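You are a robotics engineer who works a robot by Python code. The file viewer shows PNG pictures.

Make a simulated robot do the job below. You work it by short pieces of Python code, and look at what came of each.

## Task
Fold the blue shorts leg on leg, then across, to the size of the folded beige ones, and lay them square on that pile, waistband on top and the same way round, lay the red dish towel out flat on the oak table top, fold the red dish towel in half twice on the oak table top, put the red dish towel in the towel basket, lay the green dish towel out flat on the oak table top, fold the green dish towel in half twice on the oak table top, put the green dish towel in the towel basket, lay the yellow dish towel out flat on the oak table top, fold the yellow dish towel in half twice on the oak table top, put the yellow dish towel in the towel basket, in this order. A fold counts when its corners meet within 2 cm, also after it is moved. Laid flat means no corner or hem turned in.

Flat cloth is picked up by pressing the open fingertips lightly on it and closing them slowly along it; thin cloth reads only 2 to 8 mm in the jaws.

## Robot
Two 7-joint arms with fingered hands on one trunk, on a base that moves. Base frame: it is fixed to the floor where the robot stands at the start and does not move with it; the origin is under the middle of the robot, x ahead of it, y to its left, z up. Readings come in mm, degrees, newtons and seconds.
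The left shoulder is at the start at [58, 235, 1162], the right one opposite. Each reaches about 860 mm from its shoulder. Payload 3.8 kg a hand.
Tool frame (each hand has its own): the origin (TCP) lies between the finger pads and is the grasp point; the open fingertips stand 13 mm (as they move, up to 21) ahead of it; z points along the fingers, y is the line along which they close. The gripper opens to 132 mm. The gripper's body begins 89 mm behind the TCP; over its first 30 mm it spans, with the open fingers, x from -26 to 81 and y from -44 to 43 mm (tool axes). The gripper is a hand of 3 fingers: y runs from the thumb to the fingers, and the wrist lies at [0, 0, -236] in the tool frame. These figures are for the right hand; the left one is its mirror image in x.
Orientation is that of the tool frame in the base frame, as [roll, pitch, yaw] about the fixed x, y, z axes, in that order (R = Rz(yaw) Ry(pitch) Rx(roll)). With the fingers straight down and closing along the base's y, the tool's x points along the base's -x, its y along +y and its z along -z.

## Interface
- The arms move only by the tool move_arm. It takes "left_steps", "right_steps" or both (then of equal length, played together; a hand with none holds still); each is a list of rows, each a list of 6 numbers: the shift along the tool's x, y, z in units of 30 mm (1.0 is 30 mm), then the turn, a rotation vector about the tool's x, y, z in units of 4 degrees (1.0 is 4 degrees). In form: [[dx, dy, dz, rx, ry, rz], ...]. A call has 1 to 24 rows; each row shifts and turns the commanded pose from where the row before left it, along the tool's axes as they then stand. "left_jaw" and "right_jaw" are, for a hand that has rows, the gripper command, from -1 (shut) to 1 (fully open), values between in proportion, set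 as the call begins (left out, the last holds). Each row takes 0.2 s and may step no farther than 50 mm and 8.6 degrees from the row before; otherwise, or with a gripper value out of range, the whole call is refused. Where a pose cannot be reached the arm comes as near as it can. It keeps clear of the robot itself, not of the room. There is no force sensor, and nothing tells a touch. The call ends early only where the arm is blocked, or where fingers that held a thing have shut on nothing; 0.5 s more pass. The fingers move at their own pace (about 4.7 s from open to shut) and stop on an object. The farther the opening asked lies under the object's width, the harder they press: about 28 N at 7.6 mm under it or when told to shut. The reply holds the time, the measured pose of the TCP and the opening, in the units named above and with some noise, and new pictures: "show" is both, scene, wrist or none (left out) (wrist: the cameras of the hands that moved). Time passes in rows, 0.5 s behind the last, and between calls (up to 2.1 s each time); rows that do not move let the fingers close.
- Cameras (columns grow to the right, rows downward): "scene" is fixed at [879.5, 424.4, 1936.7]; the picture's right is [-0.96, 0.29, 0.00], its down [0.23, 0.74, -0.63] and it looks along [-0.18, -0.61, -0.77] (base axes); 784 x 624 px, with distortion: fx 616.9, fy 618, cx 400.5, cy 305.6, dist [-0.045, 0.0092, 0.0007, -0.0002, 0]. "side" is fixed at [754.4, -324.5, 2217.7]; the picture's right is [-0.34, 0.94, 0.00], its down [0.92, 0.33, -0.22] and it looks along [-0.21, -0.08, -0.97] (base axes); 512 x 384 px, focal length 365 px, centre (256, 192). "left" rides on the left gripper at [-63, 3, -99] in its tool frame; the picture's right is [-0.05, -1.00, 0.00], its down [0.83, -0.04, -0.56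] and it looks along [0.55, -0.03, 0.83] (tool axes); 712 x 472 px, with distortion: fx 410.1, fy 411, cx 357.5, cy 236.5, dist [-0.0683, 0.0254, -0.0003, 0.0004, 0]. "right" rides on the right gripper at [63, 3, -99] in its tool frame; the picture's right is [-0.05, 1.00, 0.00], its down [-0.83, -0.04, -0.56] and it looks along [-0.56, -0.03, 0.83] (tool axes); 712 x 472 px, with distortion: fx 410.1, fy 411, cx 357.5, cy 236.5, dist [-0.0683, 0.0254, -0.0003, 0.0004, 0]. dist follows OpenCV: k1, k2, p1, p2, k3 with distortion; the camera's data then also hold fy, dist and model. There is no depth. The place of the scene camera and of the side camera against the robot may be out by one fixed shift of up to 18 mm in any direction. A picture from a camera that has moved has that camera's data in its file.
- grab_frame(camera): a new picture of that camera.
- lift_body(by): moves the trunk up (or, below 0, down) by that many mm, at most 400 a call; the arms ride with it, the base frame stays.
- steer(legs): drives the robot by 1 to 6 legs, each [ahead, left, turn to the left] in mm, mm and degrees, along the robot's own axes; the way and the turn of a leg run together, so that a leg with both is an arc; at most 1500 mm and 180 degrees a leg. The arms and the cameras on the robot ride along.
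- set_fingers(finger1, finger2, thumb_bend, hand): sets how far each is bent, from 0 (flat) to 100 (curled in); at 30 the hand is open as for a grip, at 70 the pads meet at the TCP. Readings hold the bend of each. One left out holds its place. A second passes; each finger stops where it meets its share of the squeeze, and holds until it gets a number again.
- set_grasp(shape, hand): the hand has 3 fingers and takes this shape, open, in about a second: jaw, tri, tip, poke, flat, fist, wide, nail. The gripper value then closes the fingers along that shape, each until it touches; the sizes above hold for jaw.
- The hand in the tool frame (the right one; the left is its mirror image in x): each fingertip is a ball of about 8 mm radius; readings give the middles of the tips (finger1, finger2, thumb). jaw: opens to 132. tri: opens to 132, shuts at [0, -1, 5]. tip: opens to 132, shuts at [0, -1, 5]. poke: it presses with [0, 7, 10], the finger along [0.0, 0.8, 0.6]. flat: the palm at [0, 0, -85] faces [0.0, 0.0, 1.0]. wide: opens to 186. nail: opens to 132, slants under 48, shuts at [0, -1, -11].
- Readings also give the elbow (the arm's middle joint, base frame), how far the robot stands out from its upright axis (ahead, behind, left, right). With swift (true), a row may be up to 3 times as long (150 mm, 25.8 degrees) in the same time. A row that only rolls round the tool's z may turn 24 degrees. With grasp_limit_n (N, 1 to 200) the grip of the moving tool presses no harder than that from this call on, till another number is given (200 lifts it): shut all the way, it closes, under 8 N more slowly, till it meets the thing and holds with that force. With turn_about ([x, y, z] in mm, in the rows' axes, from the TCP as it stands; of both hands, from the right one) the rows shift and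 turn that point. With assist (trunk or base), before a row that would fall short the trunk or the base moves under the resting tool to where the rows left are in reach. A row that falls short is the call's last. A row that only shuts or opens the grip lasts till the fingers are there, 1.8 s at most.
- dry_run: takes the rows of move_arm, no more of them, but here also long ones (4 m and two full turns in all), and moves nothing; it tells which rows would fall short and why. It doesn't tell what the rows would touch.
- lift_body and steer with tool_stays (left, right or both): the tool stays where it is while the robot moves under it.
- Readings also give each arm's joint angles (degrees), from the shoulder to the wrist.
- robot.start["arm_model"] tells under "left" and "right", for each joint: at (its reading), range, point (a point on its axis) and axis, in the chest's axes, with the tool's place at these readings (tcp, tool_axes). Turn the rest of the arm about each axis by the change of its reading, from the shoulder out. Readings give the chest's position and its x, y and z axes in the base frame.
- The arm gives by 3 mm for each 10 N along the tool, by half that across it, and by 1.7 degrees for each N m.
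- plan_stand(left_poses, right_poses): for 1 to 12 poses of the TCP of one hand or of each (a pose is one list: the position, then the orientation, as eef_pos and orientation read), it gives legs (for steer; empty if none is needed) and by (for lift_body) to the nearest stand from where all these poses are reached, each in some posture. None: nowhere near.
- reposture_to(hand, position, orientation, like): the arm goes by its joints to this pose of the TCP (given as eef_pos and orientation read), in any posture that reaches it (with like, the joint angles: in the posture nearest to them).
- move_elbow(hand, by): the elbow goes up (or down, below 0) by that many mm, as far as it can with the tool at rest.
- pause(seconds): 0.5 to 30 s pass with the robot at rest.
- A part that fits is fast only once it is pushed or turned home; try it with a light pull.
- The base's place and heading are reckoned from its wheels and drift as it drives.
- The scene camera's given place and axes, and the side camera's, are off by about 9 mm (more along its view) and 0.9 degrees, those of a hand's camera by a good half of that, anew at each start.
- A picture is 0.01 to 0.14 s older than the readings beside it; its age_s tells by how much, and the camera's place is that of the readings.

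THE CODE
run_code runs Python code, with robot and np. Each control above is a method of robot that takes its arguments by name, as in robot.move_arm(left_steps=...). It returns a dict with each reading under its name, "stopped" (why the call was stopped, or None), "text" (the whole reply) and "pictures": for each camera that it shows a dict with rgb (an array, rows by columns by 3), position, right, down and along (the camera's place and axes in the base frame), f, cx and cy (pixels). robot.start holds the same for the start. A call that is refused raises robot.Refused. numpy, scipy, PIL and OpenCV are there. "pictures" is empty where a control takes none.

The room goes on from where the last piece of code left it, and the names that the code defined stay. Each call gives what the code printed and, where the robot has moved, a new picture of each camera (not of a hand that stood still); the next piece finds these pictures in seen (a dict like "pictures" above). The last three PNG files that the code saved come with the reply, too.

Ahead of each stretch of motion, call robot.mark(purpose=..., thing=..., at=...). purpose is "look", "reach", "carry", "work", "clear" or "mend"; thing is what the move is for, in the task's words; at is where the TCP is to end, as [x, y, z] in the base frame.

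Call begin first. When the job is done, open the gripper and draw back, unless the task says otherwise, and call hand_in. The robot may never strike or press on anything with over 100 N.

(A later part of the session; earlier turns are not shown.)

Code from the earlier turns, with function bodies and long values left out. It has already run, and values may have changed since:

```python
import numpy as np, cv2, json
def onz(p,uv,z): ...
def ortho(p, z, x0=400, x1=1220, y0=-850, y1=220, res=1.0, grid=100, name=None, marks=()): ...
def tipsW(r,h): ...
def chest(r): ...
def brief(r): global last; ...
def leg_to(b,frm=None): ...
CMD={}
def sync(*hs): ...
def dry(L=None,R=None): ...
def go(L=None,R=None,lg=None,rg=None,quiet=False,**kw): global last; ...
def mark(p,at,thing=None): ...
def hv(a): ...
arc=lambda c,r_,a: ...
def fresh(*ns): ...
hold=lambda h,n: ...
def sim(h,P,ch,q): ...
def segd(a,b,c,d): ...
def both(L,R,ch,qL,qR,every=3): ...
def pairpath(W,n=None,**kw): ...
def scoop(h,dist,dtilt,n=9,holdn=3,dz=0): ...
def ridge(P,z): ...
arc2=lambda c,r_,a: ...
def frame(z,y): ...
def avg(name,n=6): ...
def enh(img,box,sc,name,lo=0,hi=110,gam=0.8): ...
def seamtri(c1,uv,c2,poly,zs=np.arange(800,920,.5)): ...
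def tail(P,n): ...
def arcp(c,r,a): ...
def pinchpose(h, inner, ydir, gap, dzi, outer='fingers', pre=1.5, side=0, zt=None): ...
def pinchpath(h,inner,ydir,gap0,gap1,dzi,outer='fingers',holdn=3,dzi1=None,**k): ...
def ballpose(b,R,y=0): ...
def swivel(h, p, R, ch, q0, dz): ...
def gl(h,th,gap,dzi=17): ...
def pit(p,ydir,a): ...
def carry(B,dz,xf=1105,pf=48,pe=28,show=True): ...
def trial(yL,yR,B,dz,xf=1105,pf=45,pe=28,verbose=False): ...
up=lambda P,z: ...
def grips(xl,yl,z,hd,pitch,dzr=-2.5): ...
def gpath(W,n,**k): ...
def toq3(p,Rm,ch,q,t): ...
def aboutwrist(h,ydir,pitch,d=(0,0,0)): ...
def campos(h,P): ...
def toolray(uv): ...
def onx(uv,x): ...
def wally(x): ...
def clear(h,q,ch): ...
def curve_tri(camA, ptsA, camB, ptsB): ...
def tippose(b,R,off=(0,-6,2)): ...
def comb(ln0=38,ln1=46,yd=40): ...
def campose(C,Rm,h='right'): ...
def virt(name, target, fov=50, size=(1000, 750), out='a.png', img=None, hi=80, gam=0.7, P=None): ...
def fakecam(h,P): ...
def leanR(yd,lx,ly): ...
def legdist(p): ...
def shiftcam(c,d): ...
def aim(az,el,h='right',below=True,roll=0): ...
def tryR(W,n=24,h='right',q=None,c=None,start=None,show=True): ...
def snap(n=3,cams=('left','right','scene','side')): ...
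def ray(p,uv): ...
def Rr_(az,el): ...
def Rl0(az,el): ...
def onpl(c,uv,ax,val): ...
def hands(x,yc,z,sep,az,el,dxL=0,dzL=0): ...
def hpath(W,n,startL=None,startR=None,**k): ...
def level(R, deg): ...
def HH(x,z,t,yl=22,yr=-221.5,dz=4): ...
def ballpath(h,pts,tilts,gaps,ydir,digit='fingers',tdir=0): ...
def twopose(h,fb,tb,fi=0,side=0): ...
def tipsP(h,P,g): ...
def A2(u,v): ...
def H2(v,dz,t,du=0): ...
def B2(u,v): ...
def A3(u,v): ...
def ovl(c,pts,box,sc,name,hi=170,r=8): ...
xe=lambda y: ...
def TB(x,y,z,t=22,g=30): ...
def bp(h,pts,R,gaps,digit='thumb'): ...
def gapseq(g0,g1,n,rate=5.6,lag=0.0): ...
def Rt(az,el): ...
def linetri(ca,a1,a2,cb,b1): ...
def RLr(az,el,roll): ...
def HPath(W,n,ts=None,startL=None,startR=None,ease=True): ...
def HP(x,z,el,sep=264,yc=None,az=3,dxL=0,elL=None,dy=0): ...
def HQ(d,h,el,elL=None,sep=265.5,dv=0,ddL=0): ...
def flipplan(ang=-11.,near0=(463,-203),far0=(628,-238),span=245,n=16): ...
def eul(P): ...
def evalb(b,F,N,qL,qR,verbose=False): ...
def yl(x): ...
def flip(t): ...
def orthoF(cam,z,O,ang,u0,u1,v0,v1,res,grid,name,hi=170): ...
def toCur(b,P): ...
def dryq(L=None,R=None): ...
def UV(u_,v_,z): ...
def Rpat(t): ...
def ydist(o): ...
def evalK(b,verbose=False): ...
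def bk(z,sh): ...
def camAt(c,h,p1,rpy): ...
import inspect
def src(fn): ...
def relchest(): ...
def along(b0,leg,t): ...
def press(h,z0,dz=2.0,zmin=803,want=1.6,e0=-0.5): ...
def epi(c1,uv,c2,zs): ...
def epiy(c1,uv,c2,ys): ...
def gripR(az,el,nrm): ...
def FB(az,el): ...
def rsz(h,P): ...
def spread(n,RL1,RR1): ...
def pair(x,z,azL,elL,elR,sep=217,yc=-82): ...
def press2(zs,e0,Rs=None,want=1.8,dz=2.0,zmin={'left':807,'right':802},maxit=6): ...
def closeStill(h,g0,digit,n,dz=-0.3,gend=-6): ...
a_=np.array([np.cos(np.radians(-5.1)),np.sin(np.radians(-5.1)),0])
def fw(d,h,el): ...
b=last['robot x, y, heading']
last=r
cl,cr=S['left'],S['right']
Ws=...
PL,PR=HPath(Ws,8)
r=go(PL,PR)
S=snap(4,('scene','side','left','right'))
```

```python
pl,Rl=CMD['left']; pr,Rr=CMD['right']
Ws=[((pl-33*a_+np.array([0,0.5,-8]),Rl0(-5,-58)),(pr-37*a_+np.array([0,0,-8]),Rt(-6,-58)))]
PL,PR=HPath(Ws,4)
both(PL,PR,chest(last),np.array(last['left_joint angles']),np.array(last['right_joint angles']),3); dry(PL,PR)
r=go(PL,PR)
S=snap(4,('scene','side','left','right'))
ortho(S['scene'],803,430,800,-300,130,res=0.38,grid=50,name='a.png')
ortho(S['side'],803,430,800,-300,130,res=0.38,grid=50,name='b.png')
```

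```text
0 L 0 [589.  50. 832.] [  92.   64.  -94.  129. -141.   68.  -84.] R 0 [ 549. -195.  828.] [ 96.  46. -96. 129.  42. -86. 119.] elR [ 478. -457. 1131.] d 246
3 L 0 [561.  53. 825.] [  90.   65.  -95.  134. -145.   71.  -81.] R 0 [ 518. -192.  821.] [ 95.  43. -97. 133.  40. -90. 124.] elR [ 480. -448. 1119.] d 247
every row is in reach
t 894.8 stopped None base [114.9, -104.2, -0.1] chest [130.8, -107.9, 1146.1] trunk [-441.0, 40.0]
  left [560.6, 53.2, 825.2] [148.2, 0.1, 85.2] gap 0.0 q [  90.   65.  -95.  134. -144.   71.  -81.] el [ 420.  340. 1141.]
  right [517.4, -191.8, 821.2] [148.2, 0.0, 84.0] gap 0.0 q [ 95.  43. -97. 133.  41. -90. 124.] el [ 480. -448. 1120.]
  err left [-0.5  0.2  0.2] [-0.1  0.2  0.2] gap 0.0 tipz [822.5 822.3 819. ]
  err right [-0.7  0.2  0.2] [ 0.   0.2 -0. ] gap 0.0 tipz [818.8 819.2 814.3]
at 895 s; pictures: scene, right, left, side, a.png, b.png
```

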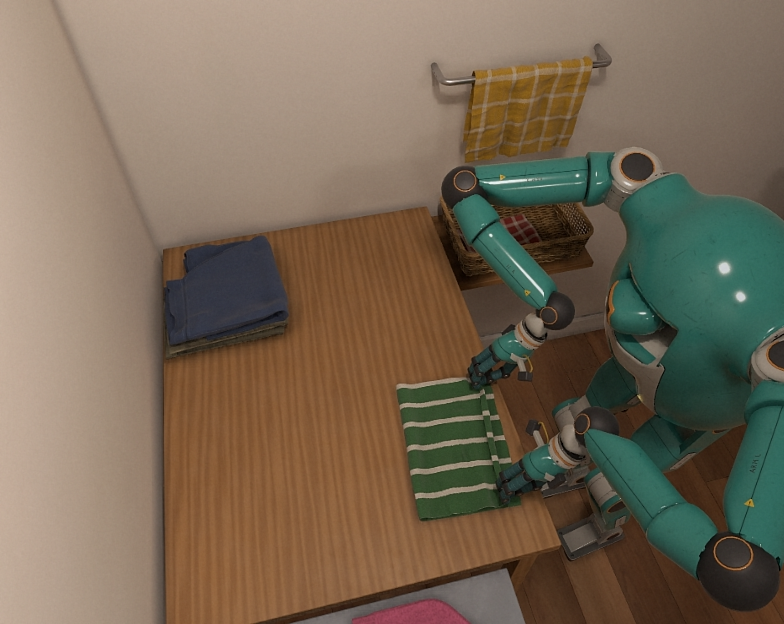

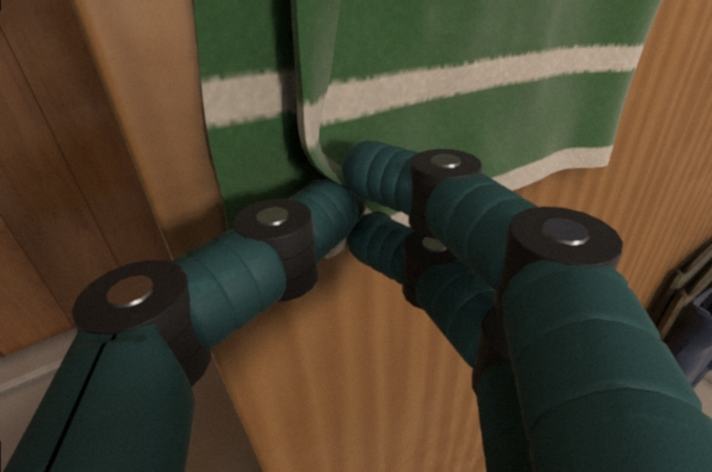

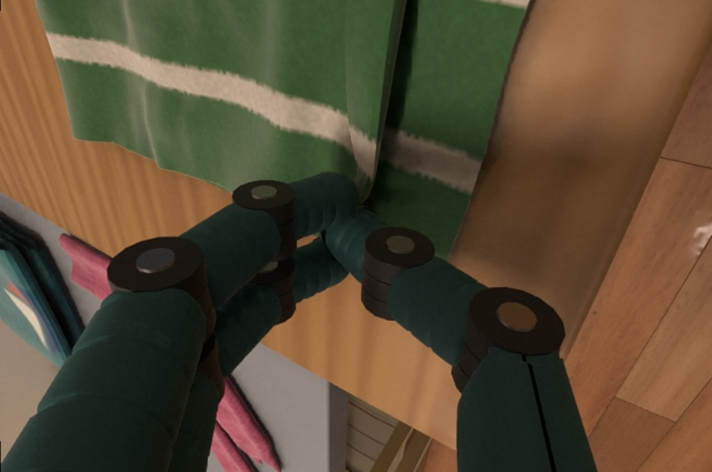

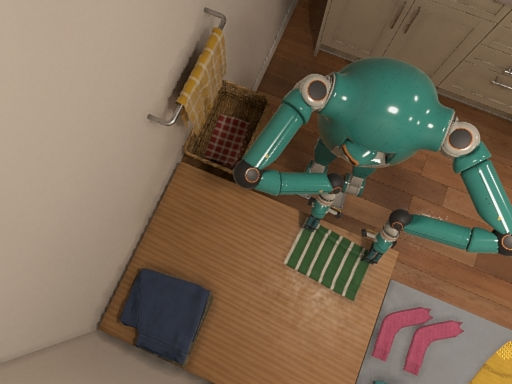

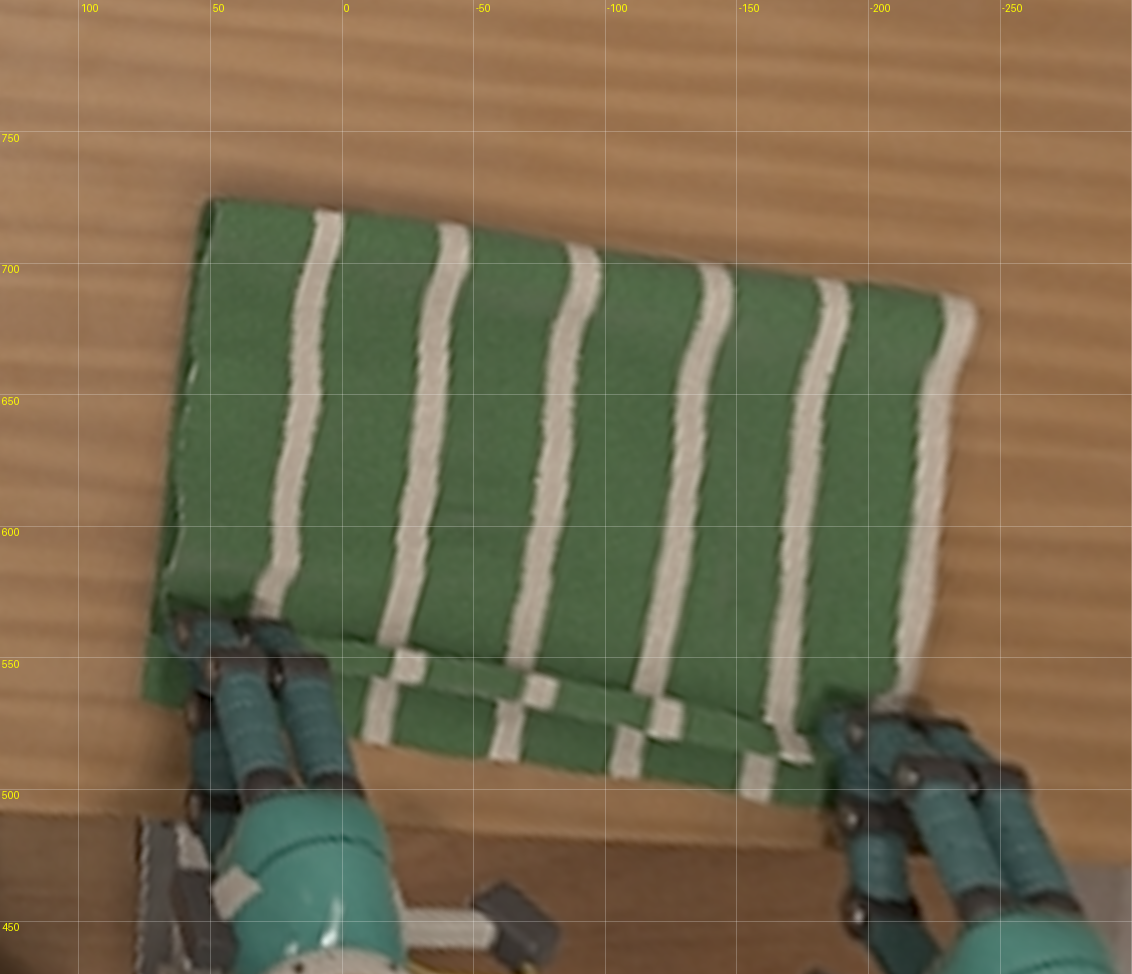

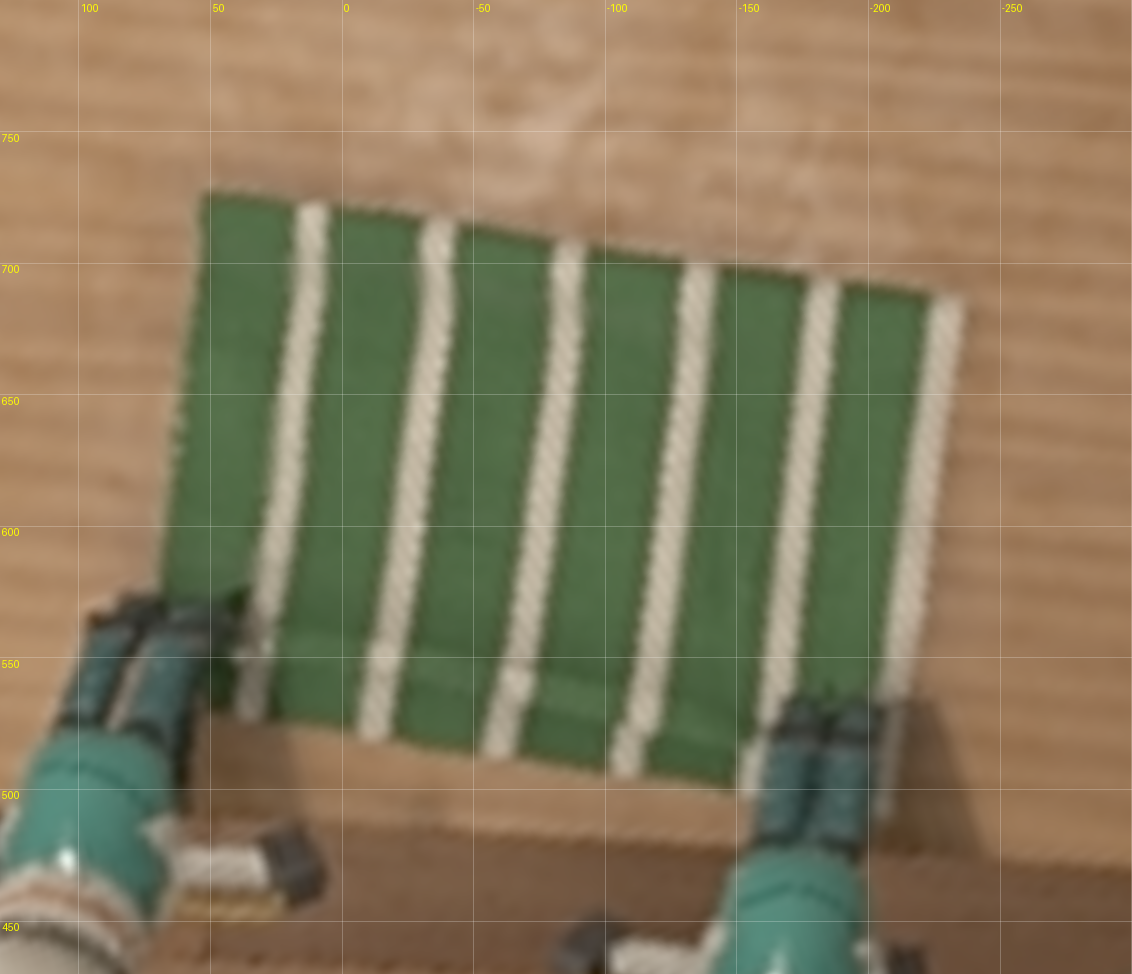

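```python
def openStill(h,g1,digit,n,Rs=None,shift=None,g0=-6):
    p,R=CMD[h]; sg=1 if digit=='fingers' else -1
    b=p+R@np.array([0,sg*(g0/2+8.3),4.6])
    pts=[b+(shift*(i+1)/n if shift is not None else 0) for i in range(n)]
    return bp(h,pts,Rs if Rs is not None else R,gapseq(g0,g1,n,lag=0.3),digit=digit)
n=7
mark('clear',(520,-70,825))
PL=openStill('left',28,'thumb',n,Rs=[Rl0(-5,-58-10*(i+1)/n) for i in range(n)],shift=np.array([0,0,-1.]))
PR=openStill('right',28,'thumb',n,Rs=[Rt(-6,-58-10*(i+1)/n) for i in range(n)],shift=np.array([0,0,-1.]))
r=go(PL,PR,lg=28,rg=28)
S=snap(4,('scene','side','left','right'))
ortho(S['scene'],803,450,620,-270,110,res=0.3,grid=50,name='a.png')
enh(S['right']['rgb'],(160,20,520,330),3,'b.png',lo=0,hi=120,gam=0.7)
enh(S['left']['rgb'],(200,20,560,330),3,'c.png',lo=0,hi=100,gam=0.7)
```

```text
t 896.7 stopped None base [114.9, -104.2, -0.1] chest [130.6, -108.1, 1146.3] trunk [-441.0, 40.0]
  left [576.8, 51.5, 830.2] [157.8, -0.1, 85.1] gap 29.2 q [  96.   64.  -94.  126. -125.   66.  -92.] el [ 430.  328. 1165.]
  right [534.6, -193.5, 826.3] [157.9, -0.3, 83.9] gap 29.2 q [ 96.  48. -92. 126.  54. -80. 113.] el [ 474. -468. 1139.]
  err left [-1.2 -0.1  0.3] [ 0.1 -0.2  0.1] gap 29.2 tipz [833.8 833.6 817.7]
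  err right [-0.3  0.3  0.4] [ 0.3 -0.1 -0.1] gap 29.2 tipz [829.8 830.2 813.9]
at 897 s; pictures: scene, right, left, side, a.png, b.png, c.png
```

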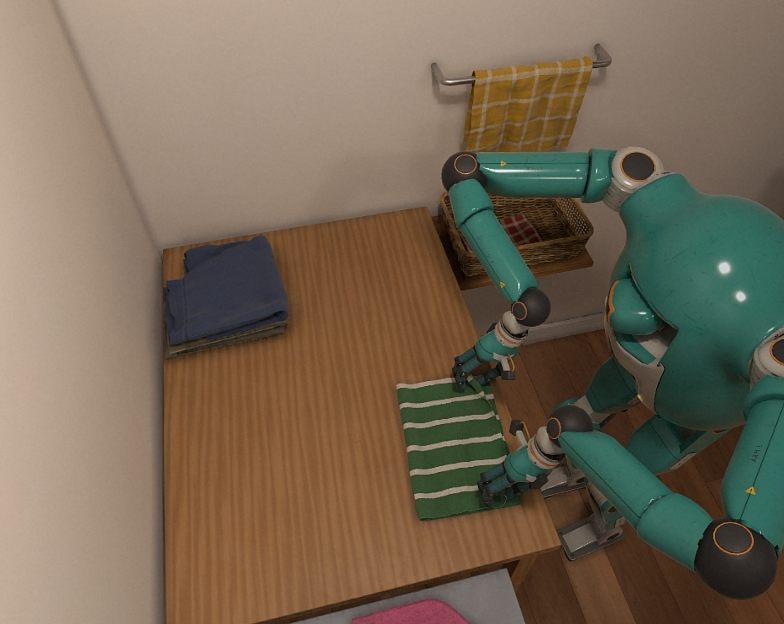

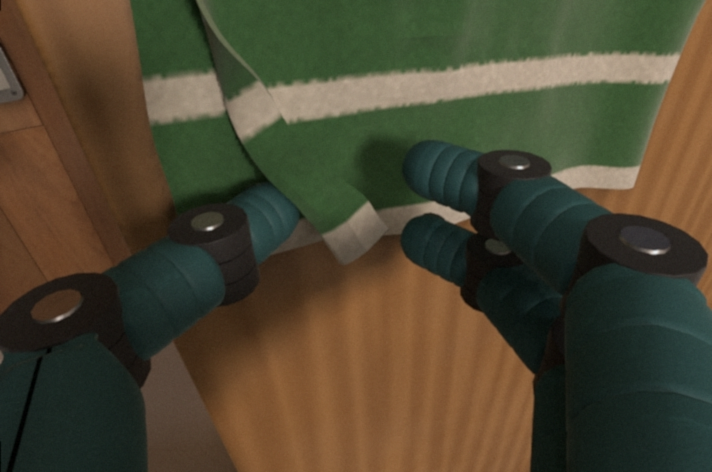

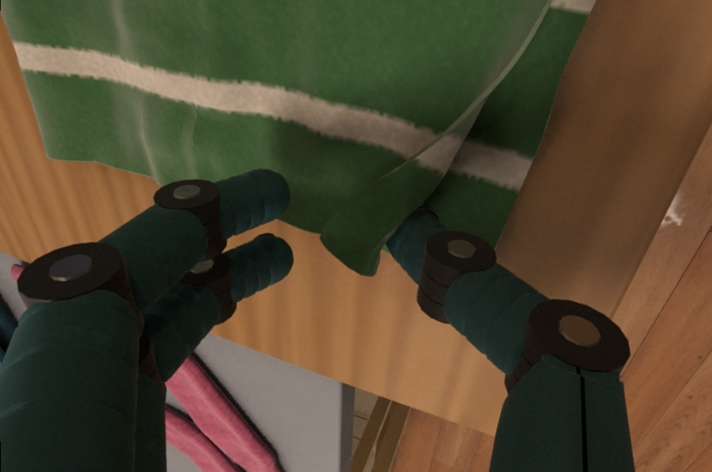

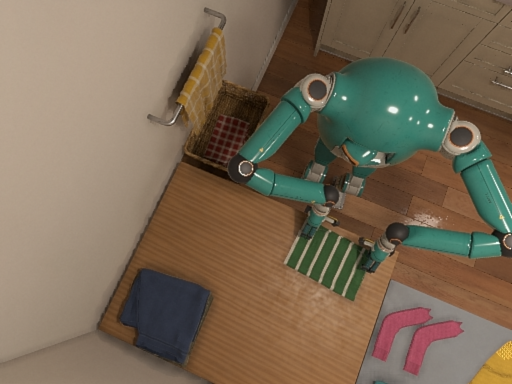

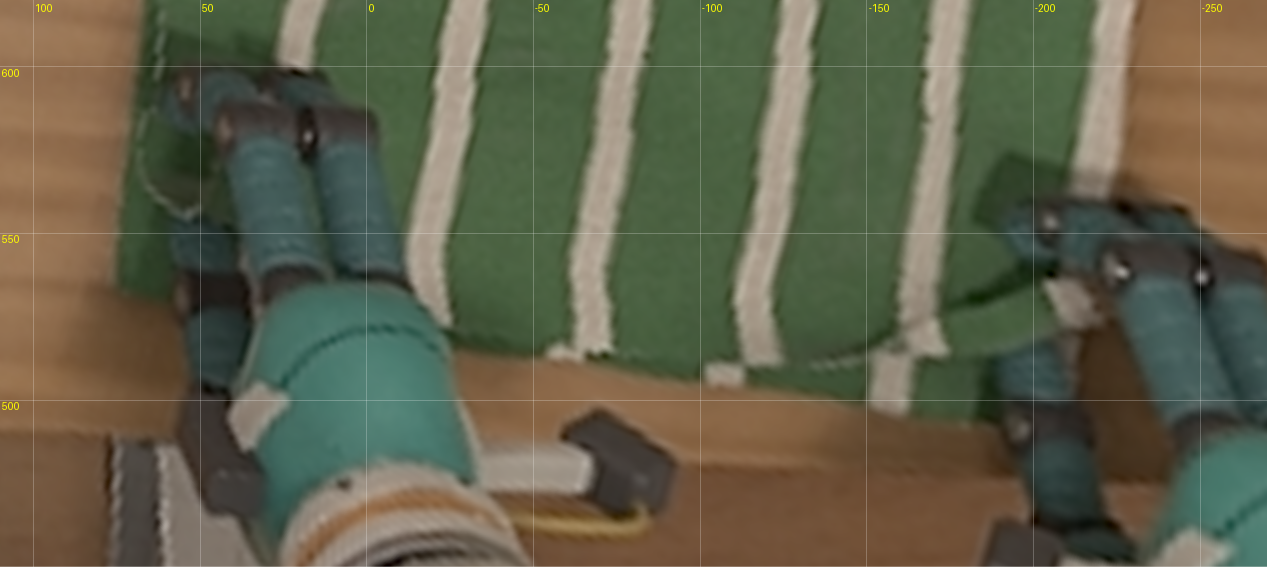

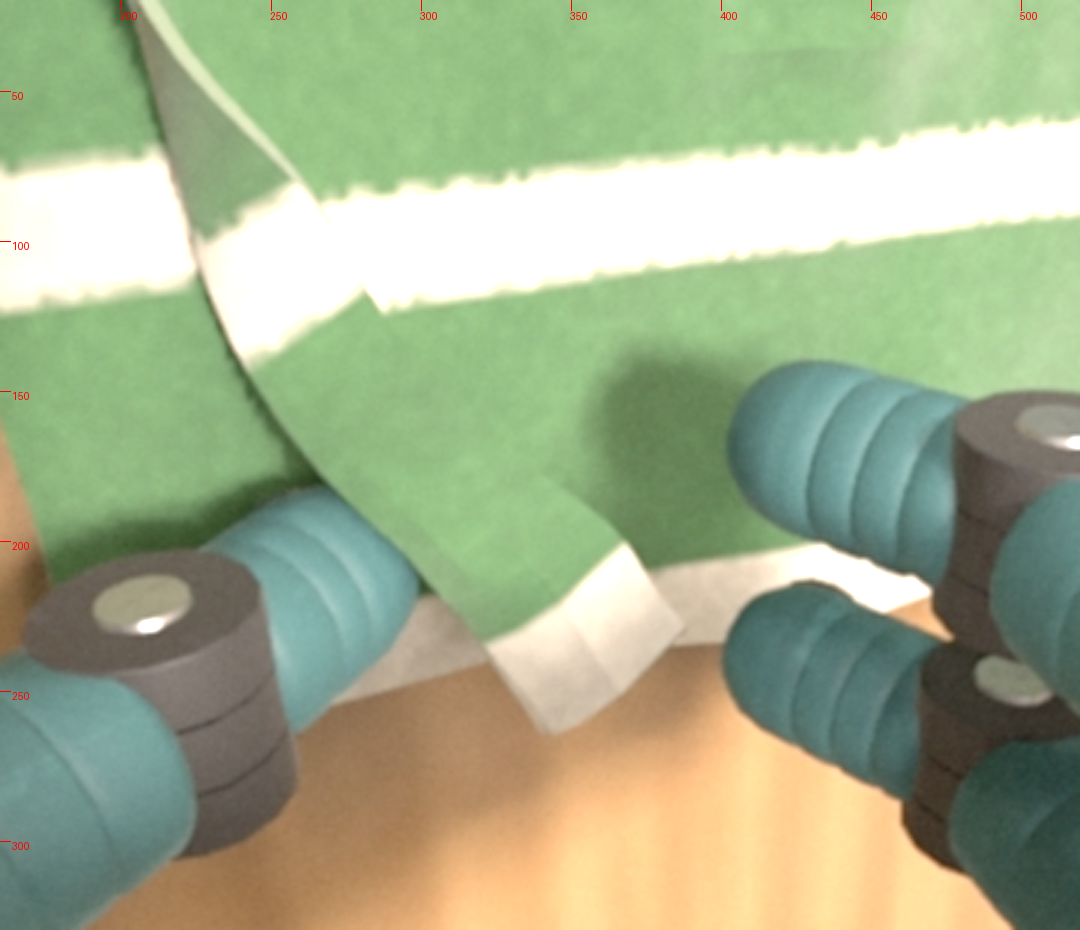

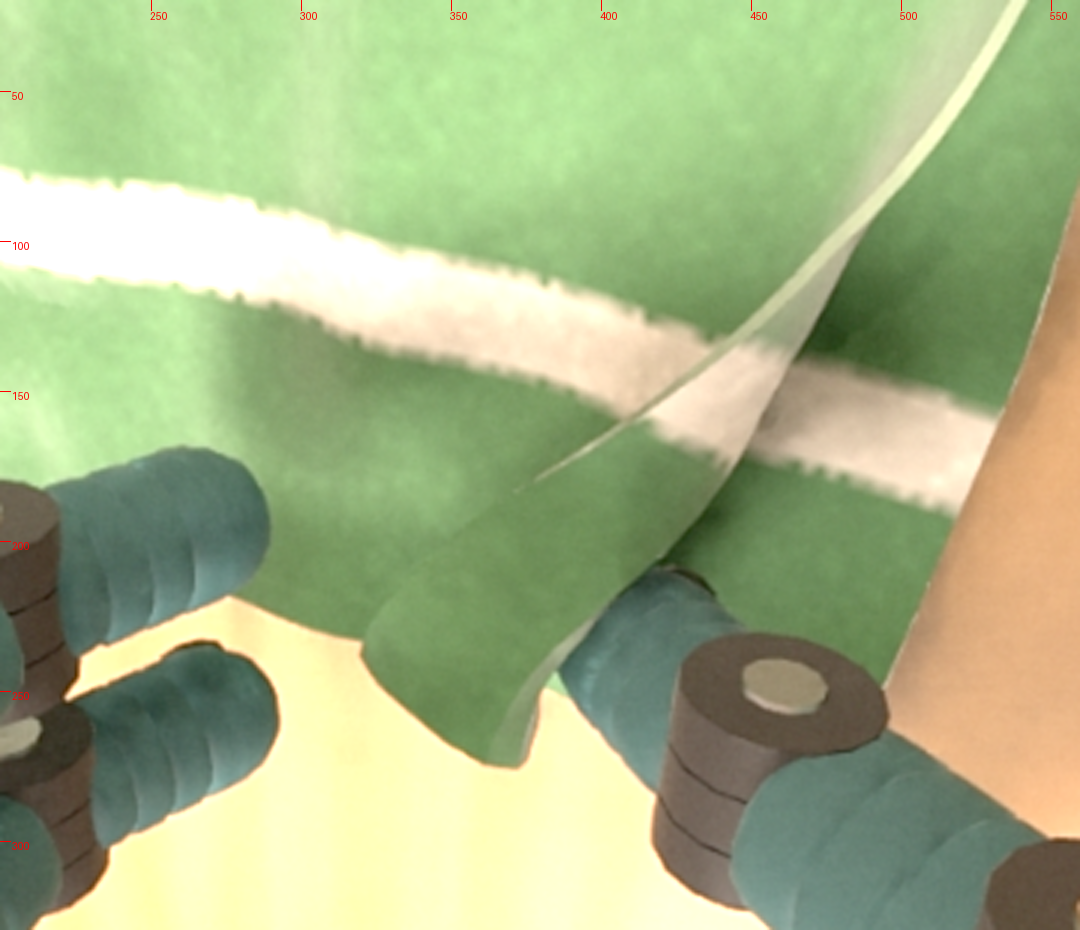

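```python
tL=tipsW(last,'left'); tR=tipsW(last,'right')
fL=tL[:2].mean(0); fR=tR[:2].mean(0); print(fL,fR)
els=[-73,-79,-85,-89]+[-90]*8
ds=[-3,-4,-3,2,10,20,31,42,53,63,72,78]
zsL=[829,823.5,819,817]+[816.5]*8; zsR=[825,819.5,815,812.5]+[812]*8
ptsL=[np.r_[(fL-d*a_+np.array([0,1.5,0]))[:2],z] for d,z in zip(ds,zsL)]
ptsR=[np.r_[(fR-d*a_+np.array([0,-1.5,0]))[:2],z] for d,z in zip(ds,zsR)]
PL=bp('left',ptsL,[Rl0(-5,e) for e in els],[29.2]*12,digit='fingers')
PR=bp('right',ptsR,[Rt(-6,e) for e in els],[29.2]*12,digit='fingers')
print(rsz('left',PL),rsz('right',PR))
print([round(tipsP('left',p,29.2)[2][2],1) for p in PL]); print([round(tipsP('right',p,29.2)[2][2],1) for p in PR])
both(PL,PR,chest(last),np.array(last['left_joint angles']),np.array(last['right_joint angles']),3); dry(PL,PR)
mark('work',(500,-70,820))
r=go(PL,PR)
S=snap(4,('scene','side','left','right'))
ortho(S['scene'],803,430,760,-290,120,res=0.35,grid=50,name='a.png')
enh(S['right']['rgb'],(300,20,712,330),2.8,'b.png',lo=0,hi=120,gam=0.7)
enh(S['left']['rgb'],(0,20,412,330),2.8,'c.png',lo=0,hi=100,gam=0.7)
```

```text
[599.1  49.5 833.7] [ 557.4 -195.9  830. ]
([4, 3, 2, 5, 8, 10, 11, 11, 11, 10, 9, 6], [5.0, 6.0, 6.0, 4.0, 1.0, 0.0, 0.0, 0.0, 0.0, 0.0, 0.0, 0.0]) ([4, 3, 2, 5, 8, 10, 11, 11, 11, 10, 9, 6], [5.0, 6.0, 6.0, 4.0, 1.0, 0.0, 0.0, 0.0, 0.0, 0.0, 0.0, 0.0])
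[np.float64(815.7), np.float64(814.9), np.float64(815.2), np.float64(816.4), np.float64(816.7), np.float64(816.7), np.float64(816.7), np.float64(816.7), np.float64(816.7), np.float64(816.7), np.float64(816.7), np.float64(816.7)]
[np.float64(811.7), np.float64(810.9), np.float64(811.2), np.float64(811.9), np.float64(812.2), np.float64(812.2), np.float64(812.2), np.float64(812.2), np.float64(812.2), np.float64(812.2), np.float64(812.2), np.float64(812.2)]
0 L 0 [579.  53. 827.] [  97.   63.  -94.  121. -117.   64.  -98.] R 0 [ 537. -195.  823.] [ 97.  49. -91. 123.  61. -77. 107.] elR [ 473. -472. 1142.] d 250
3 L 0 [574.  53. 821.] [  99.   59.  -94.  108.  -93.   68. -115.] R 0 [ 533. -195.  817.] [ 96.  49. -88. 112.  81. -74.  91.] elR [ 472. -475. 1141.] d 251
6 L 0 [545.  56. 821.] [  98.   61.  -94.  114.  -94.   68. -111.] R 0 [ 504. -192.  817.] [ 96.  50. -88. 117.  80. -74.  95.] elR [ 471. -476. 1140.] d 251
9 L 0 [514.  59. 821.] [  98.   63.  -95.  121.  -97.   68. -106.] R 0 [ 472. -189.  817.] [ 95.  49. -89. 123.  78. -75. 102.] elR [ 471. -476. 1138.] d 251
11 L 0 [499.  60. 821.] [  98.   64.  -95.  124.  -99.   68. -103.] R 0 [ 457. -188.  817.] [ 95.  49. -89. 125.  77. -75. 105.] elR [ 471. -475. 1136.] d 251
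every row is in reach
t 899.6 stopped None base [114.8, -104.2, -0.1] chest [130.4, -107.9, 1146.8] trunk [-441.0, 40.0]
  left [498.0, 59.9, 821.4] [-179.9, 0.0, 85.0] gap 28.9 q [  98.   64.  -95.  124.  -99.   68. -103.] el [ 430.  326. 1176.]
  right [456.0, -188.6, 816.7] [179.8, 0.3, 84.2] gap 29.2 q [ 95.  49. -90. 126.  77. -75. 105.] el [ 471. -474. 1138.]
  err left [-0.6 -0.   0.3] [ 0.   0.1 -0. ] gap 28.9 tipz [816.4 816.  817.4]
  err right [-0.9 -0.6  0.1] [-0.3 -0.2  0.2] gap 29.2 tipz [811.3 811.9 812.4]
at 900 s; pictures: scene, right, left, side, a.png, b.png, c.png
```

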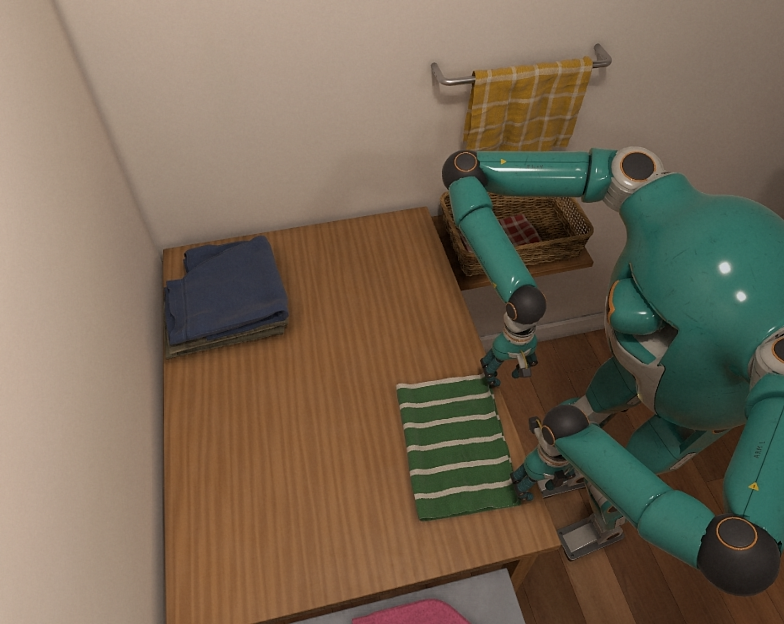

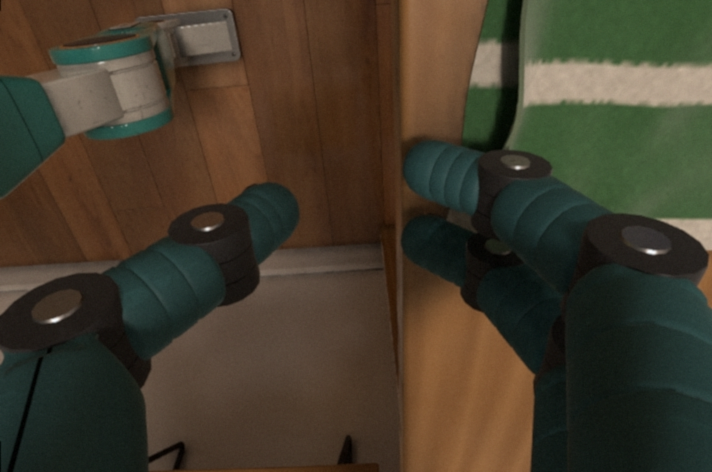

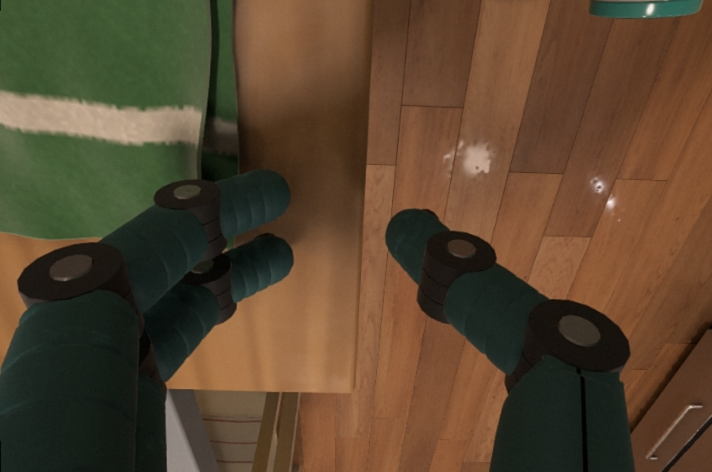

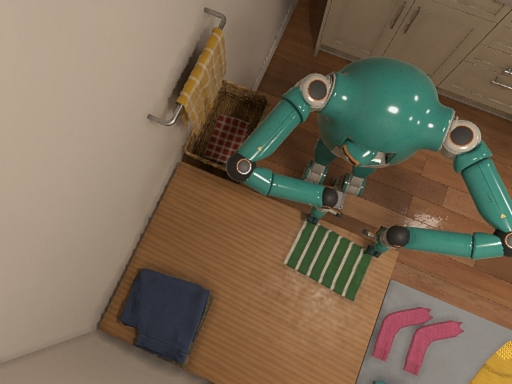

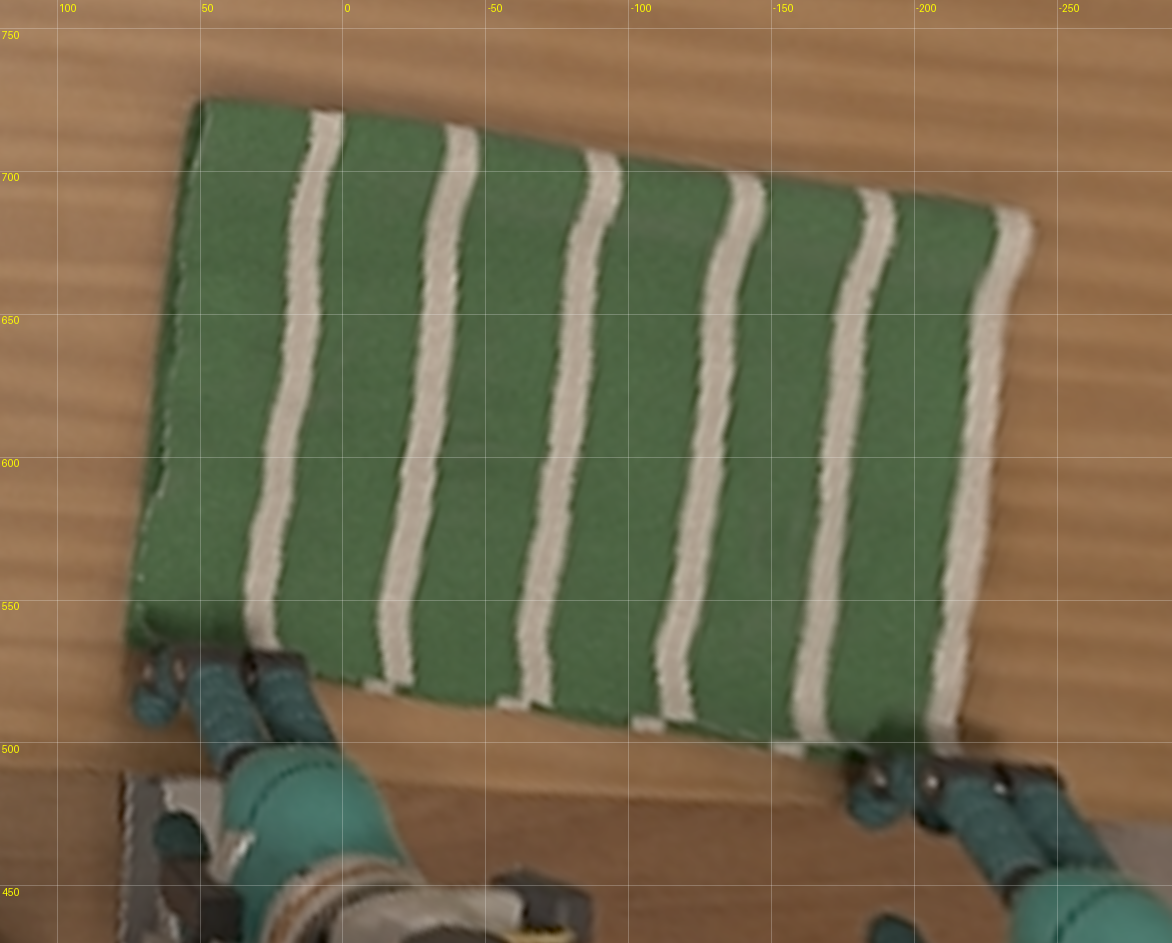

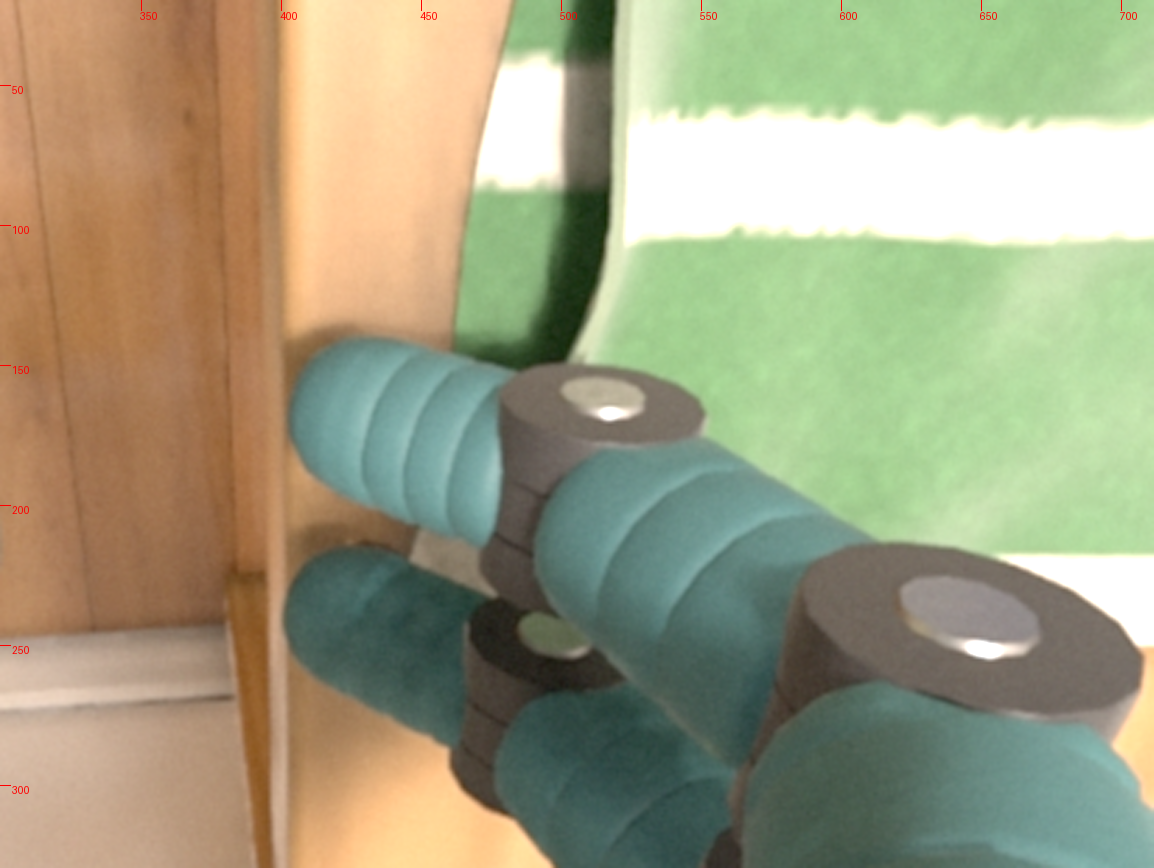

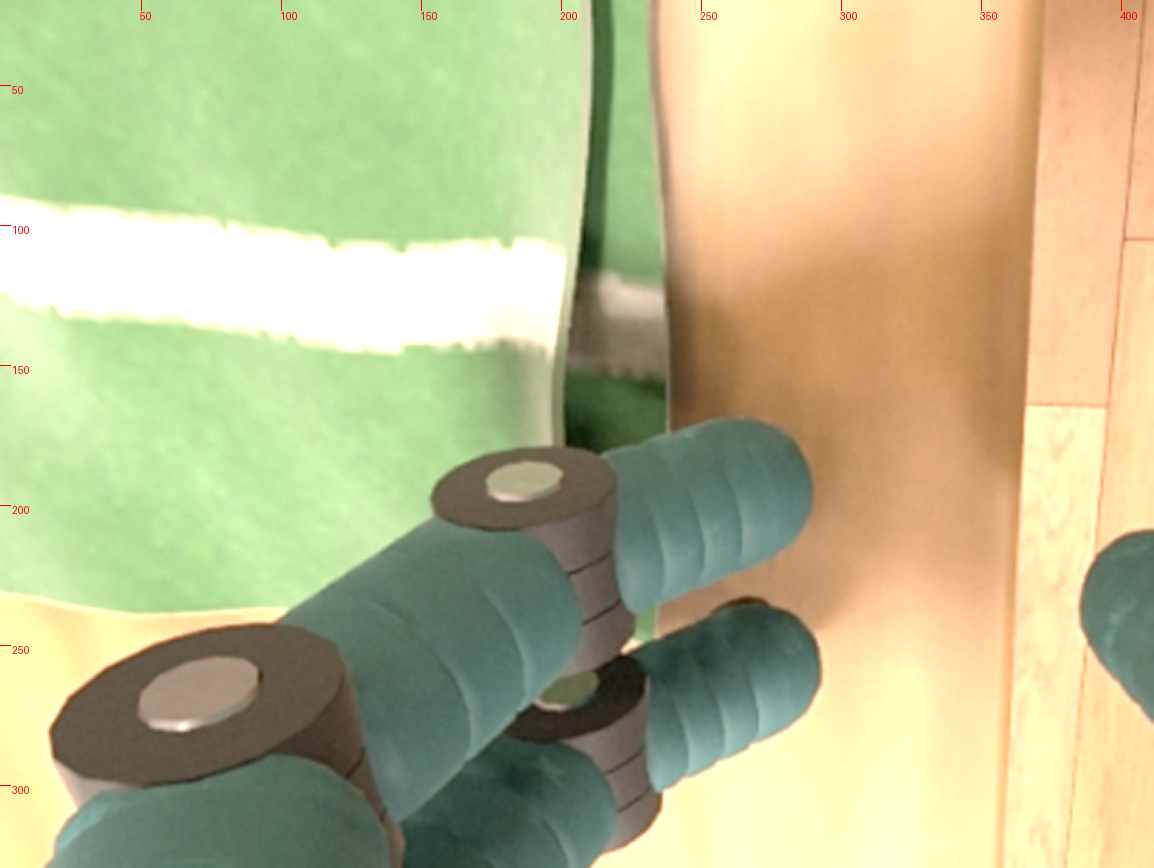

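```python
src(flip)
g_=[n for n in flip.__code__.co_names if n in globals()]
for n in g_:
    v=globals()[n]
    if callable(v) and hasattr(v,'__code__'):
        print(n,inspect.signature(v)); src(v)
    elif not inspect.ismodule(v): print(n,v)
for t in np.linspace(0,1,9):
    o=flip(t)
    print(round(t,2),[ (np.round(x[0]).tolist(),np.round(x[1][:,2],2).tolist(),np.round(x[1][:,1],2).tolist()) for x in o[:2]])
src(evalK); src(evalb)
```

```text
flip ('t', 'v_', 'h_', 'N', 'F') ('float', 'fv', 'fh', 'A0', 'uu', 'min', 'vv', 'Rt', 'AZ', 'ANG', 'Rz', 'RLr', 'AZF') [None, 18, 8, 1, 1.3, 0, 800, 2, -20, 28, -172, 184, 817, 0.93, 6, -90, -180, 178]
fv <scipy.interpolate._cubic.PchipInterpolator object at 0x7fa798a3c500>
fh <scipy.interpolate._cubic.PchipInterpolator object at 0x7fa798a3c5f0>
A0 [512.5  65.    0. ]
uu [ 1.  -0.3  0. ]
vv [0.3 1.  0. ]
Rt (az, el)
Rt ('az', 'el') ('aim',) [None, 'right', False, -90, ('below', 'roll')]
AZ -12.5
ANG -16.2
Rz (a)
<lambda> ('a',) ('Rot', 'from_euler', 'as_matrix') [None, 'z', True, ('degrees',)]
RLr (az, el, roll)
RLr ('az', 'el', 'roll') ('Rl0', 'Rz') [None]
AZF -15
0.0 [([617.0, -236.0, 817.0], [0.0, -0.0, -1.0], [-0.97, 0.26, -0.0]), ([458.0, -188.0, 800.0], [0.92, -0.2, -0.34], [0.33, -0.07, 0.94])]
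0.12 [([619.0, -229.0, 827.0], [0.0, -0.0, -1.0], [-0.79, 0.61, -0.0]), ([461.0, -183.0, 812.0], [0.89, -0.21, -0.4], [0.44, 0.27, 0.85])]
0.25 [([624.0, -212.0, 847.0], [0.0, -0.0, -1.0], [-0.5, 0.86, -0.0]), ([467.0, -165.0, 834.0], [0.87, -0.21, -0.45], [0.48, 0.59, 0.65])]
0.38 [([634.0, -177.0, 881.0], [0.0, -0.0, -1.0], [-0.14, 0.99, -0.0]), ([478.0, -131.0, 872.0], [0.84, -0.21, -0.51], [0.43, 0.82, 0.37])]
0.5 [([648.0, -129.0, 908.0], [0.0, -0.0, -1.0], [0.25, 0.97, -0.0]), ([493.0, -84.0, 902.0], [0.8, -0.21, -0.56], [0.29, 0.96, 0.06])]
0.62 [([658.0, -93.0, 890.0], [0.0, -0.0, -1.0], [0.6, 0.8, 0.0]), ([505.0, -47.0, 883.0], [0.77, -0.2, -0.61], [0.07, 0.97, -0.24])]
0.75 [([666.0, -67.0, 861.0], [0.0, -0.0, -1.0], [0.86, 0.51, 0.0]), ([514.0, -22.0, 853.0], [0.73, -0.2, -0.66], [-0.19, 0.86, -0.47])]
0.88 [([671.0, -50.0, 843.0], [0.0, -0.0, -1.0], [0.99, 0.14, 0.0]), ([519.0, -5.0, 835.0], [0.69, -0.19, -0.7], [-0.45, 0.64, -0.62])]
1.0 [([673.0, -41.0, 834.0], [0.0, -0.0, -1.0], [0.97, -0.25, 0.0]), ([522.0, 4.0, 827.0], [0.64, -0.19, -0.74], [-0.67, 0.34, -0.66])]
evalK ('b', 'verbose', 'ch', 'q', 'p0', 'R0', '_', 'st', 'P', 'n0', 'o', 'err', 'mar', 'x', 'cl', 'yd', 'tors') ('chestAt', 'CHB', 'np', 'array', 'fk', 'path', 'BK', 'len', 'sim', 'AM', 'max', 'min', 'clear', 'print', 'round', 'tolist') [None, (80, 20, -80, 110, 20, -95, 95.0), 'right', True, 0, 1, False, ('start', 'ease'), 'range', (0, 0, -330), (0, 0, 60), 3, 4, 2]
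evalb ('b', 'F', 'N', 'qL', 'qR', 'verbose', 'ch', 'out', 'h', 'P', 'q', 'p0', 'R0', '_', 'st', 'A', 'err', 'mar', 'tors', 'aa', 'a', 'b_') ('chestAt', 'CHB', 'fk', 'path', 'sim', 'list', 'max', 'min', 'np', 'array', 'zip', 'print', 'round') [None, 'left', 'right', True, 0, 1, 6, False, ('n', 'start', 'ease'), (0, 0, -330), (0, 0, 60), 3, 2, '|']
at 900 s; pictures: none, as the robot has not moved
```

```python
tL=tipsW(last,'left'); tR=tipsW(last,'right')
fL=tL[:2].mean(0); fR=tR[:2].mean(0); print(fL,fR)
pLp=np.array([582,47.,820]); pRp=np.array([544,-193.,816])
def fb1(h,b,R,g=29.): return bp(h,[np.array(b,float)],R,[g],digit='fingers')[0]
WL=[fb1('left',fL+[-4,0,26],Rl0(-5,-93)),fb1('left',(pLp+fL)/2+[12,0,32],Rl0(-5,-98)),fb1('left',pLp+[0,0,14],Rl0(-5,-101))]
WR=[fb1('right',fR+[-4,0,26],Rt(-6,-93)),fb1('right',(pRp+fR)/2+[12,0,32],Rt(-6,-98)),fb1('right',pRp+[0,0,14],Rt(-6,-101))]
PL,PR=HPath(list(zip(WL,WR)),8)
dry(PL,PR)
mark('reach',WR[-1][0])
r=go(PL,PR)
S=snap(4,('scene','side','left','right'))
enh(S['right']['rgb'],(130,20,542,330),2.8,'b.png',lo=0,hi=120,gam=0.7)
enh(S['left']['rgb'],(180,20,592,330),2.8,'c.png',lo=0,hi=100,gam=0.7)
```

```text
[519.9  57.9 816.2] [ 478.5 -190.8  811.6]
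every row is in reach
t 901.6 stopped None base [114.8, -104.2, -0.1] chest [130.2, -107.9, 1146.8] trunk [-441.0, 40.0]
  left [559.3, 48.7, 842.8] [-168.9, -0.1, 85.0] gap 28.9 q [  99.   56.  -91.  100.  -79.   77. -123.] el [ 457.  286. 1171.]
  right [522.3, -190.5, 839.1] [-168.9, -0.3, 84.2] gap 29.2 q [ 96.  49. -84. 104.  96. -78.  80.] el [ 473. -471. 1141.]
  err left [-1.3 -0.2 -0.1] [0.1 0.1 0. ] gap 28.9 tipz [833.7 833.2 843.4]
  err right [-0.3  0.3  0.2] [0.3 0.1 0.2] gap 29.2 tipz [829.5 829.9 839.3]
at 902 s; pictures: scene, right, left, side, b.png, c.png
```

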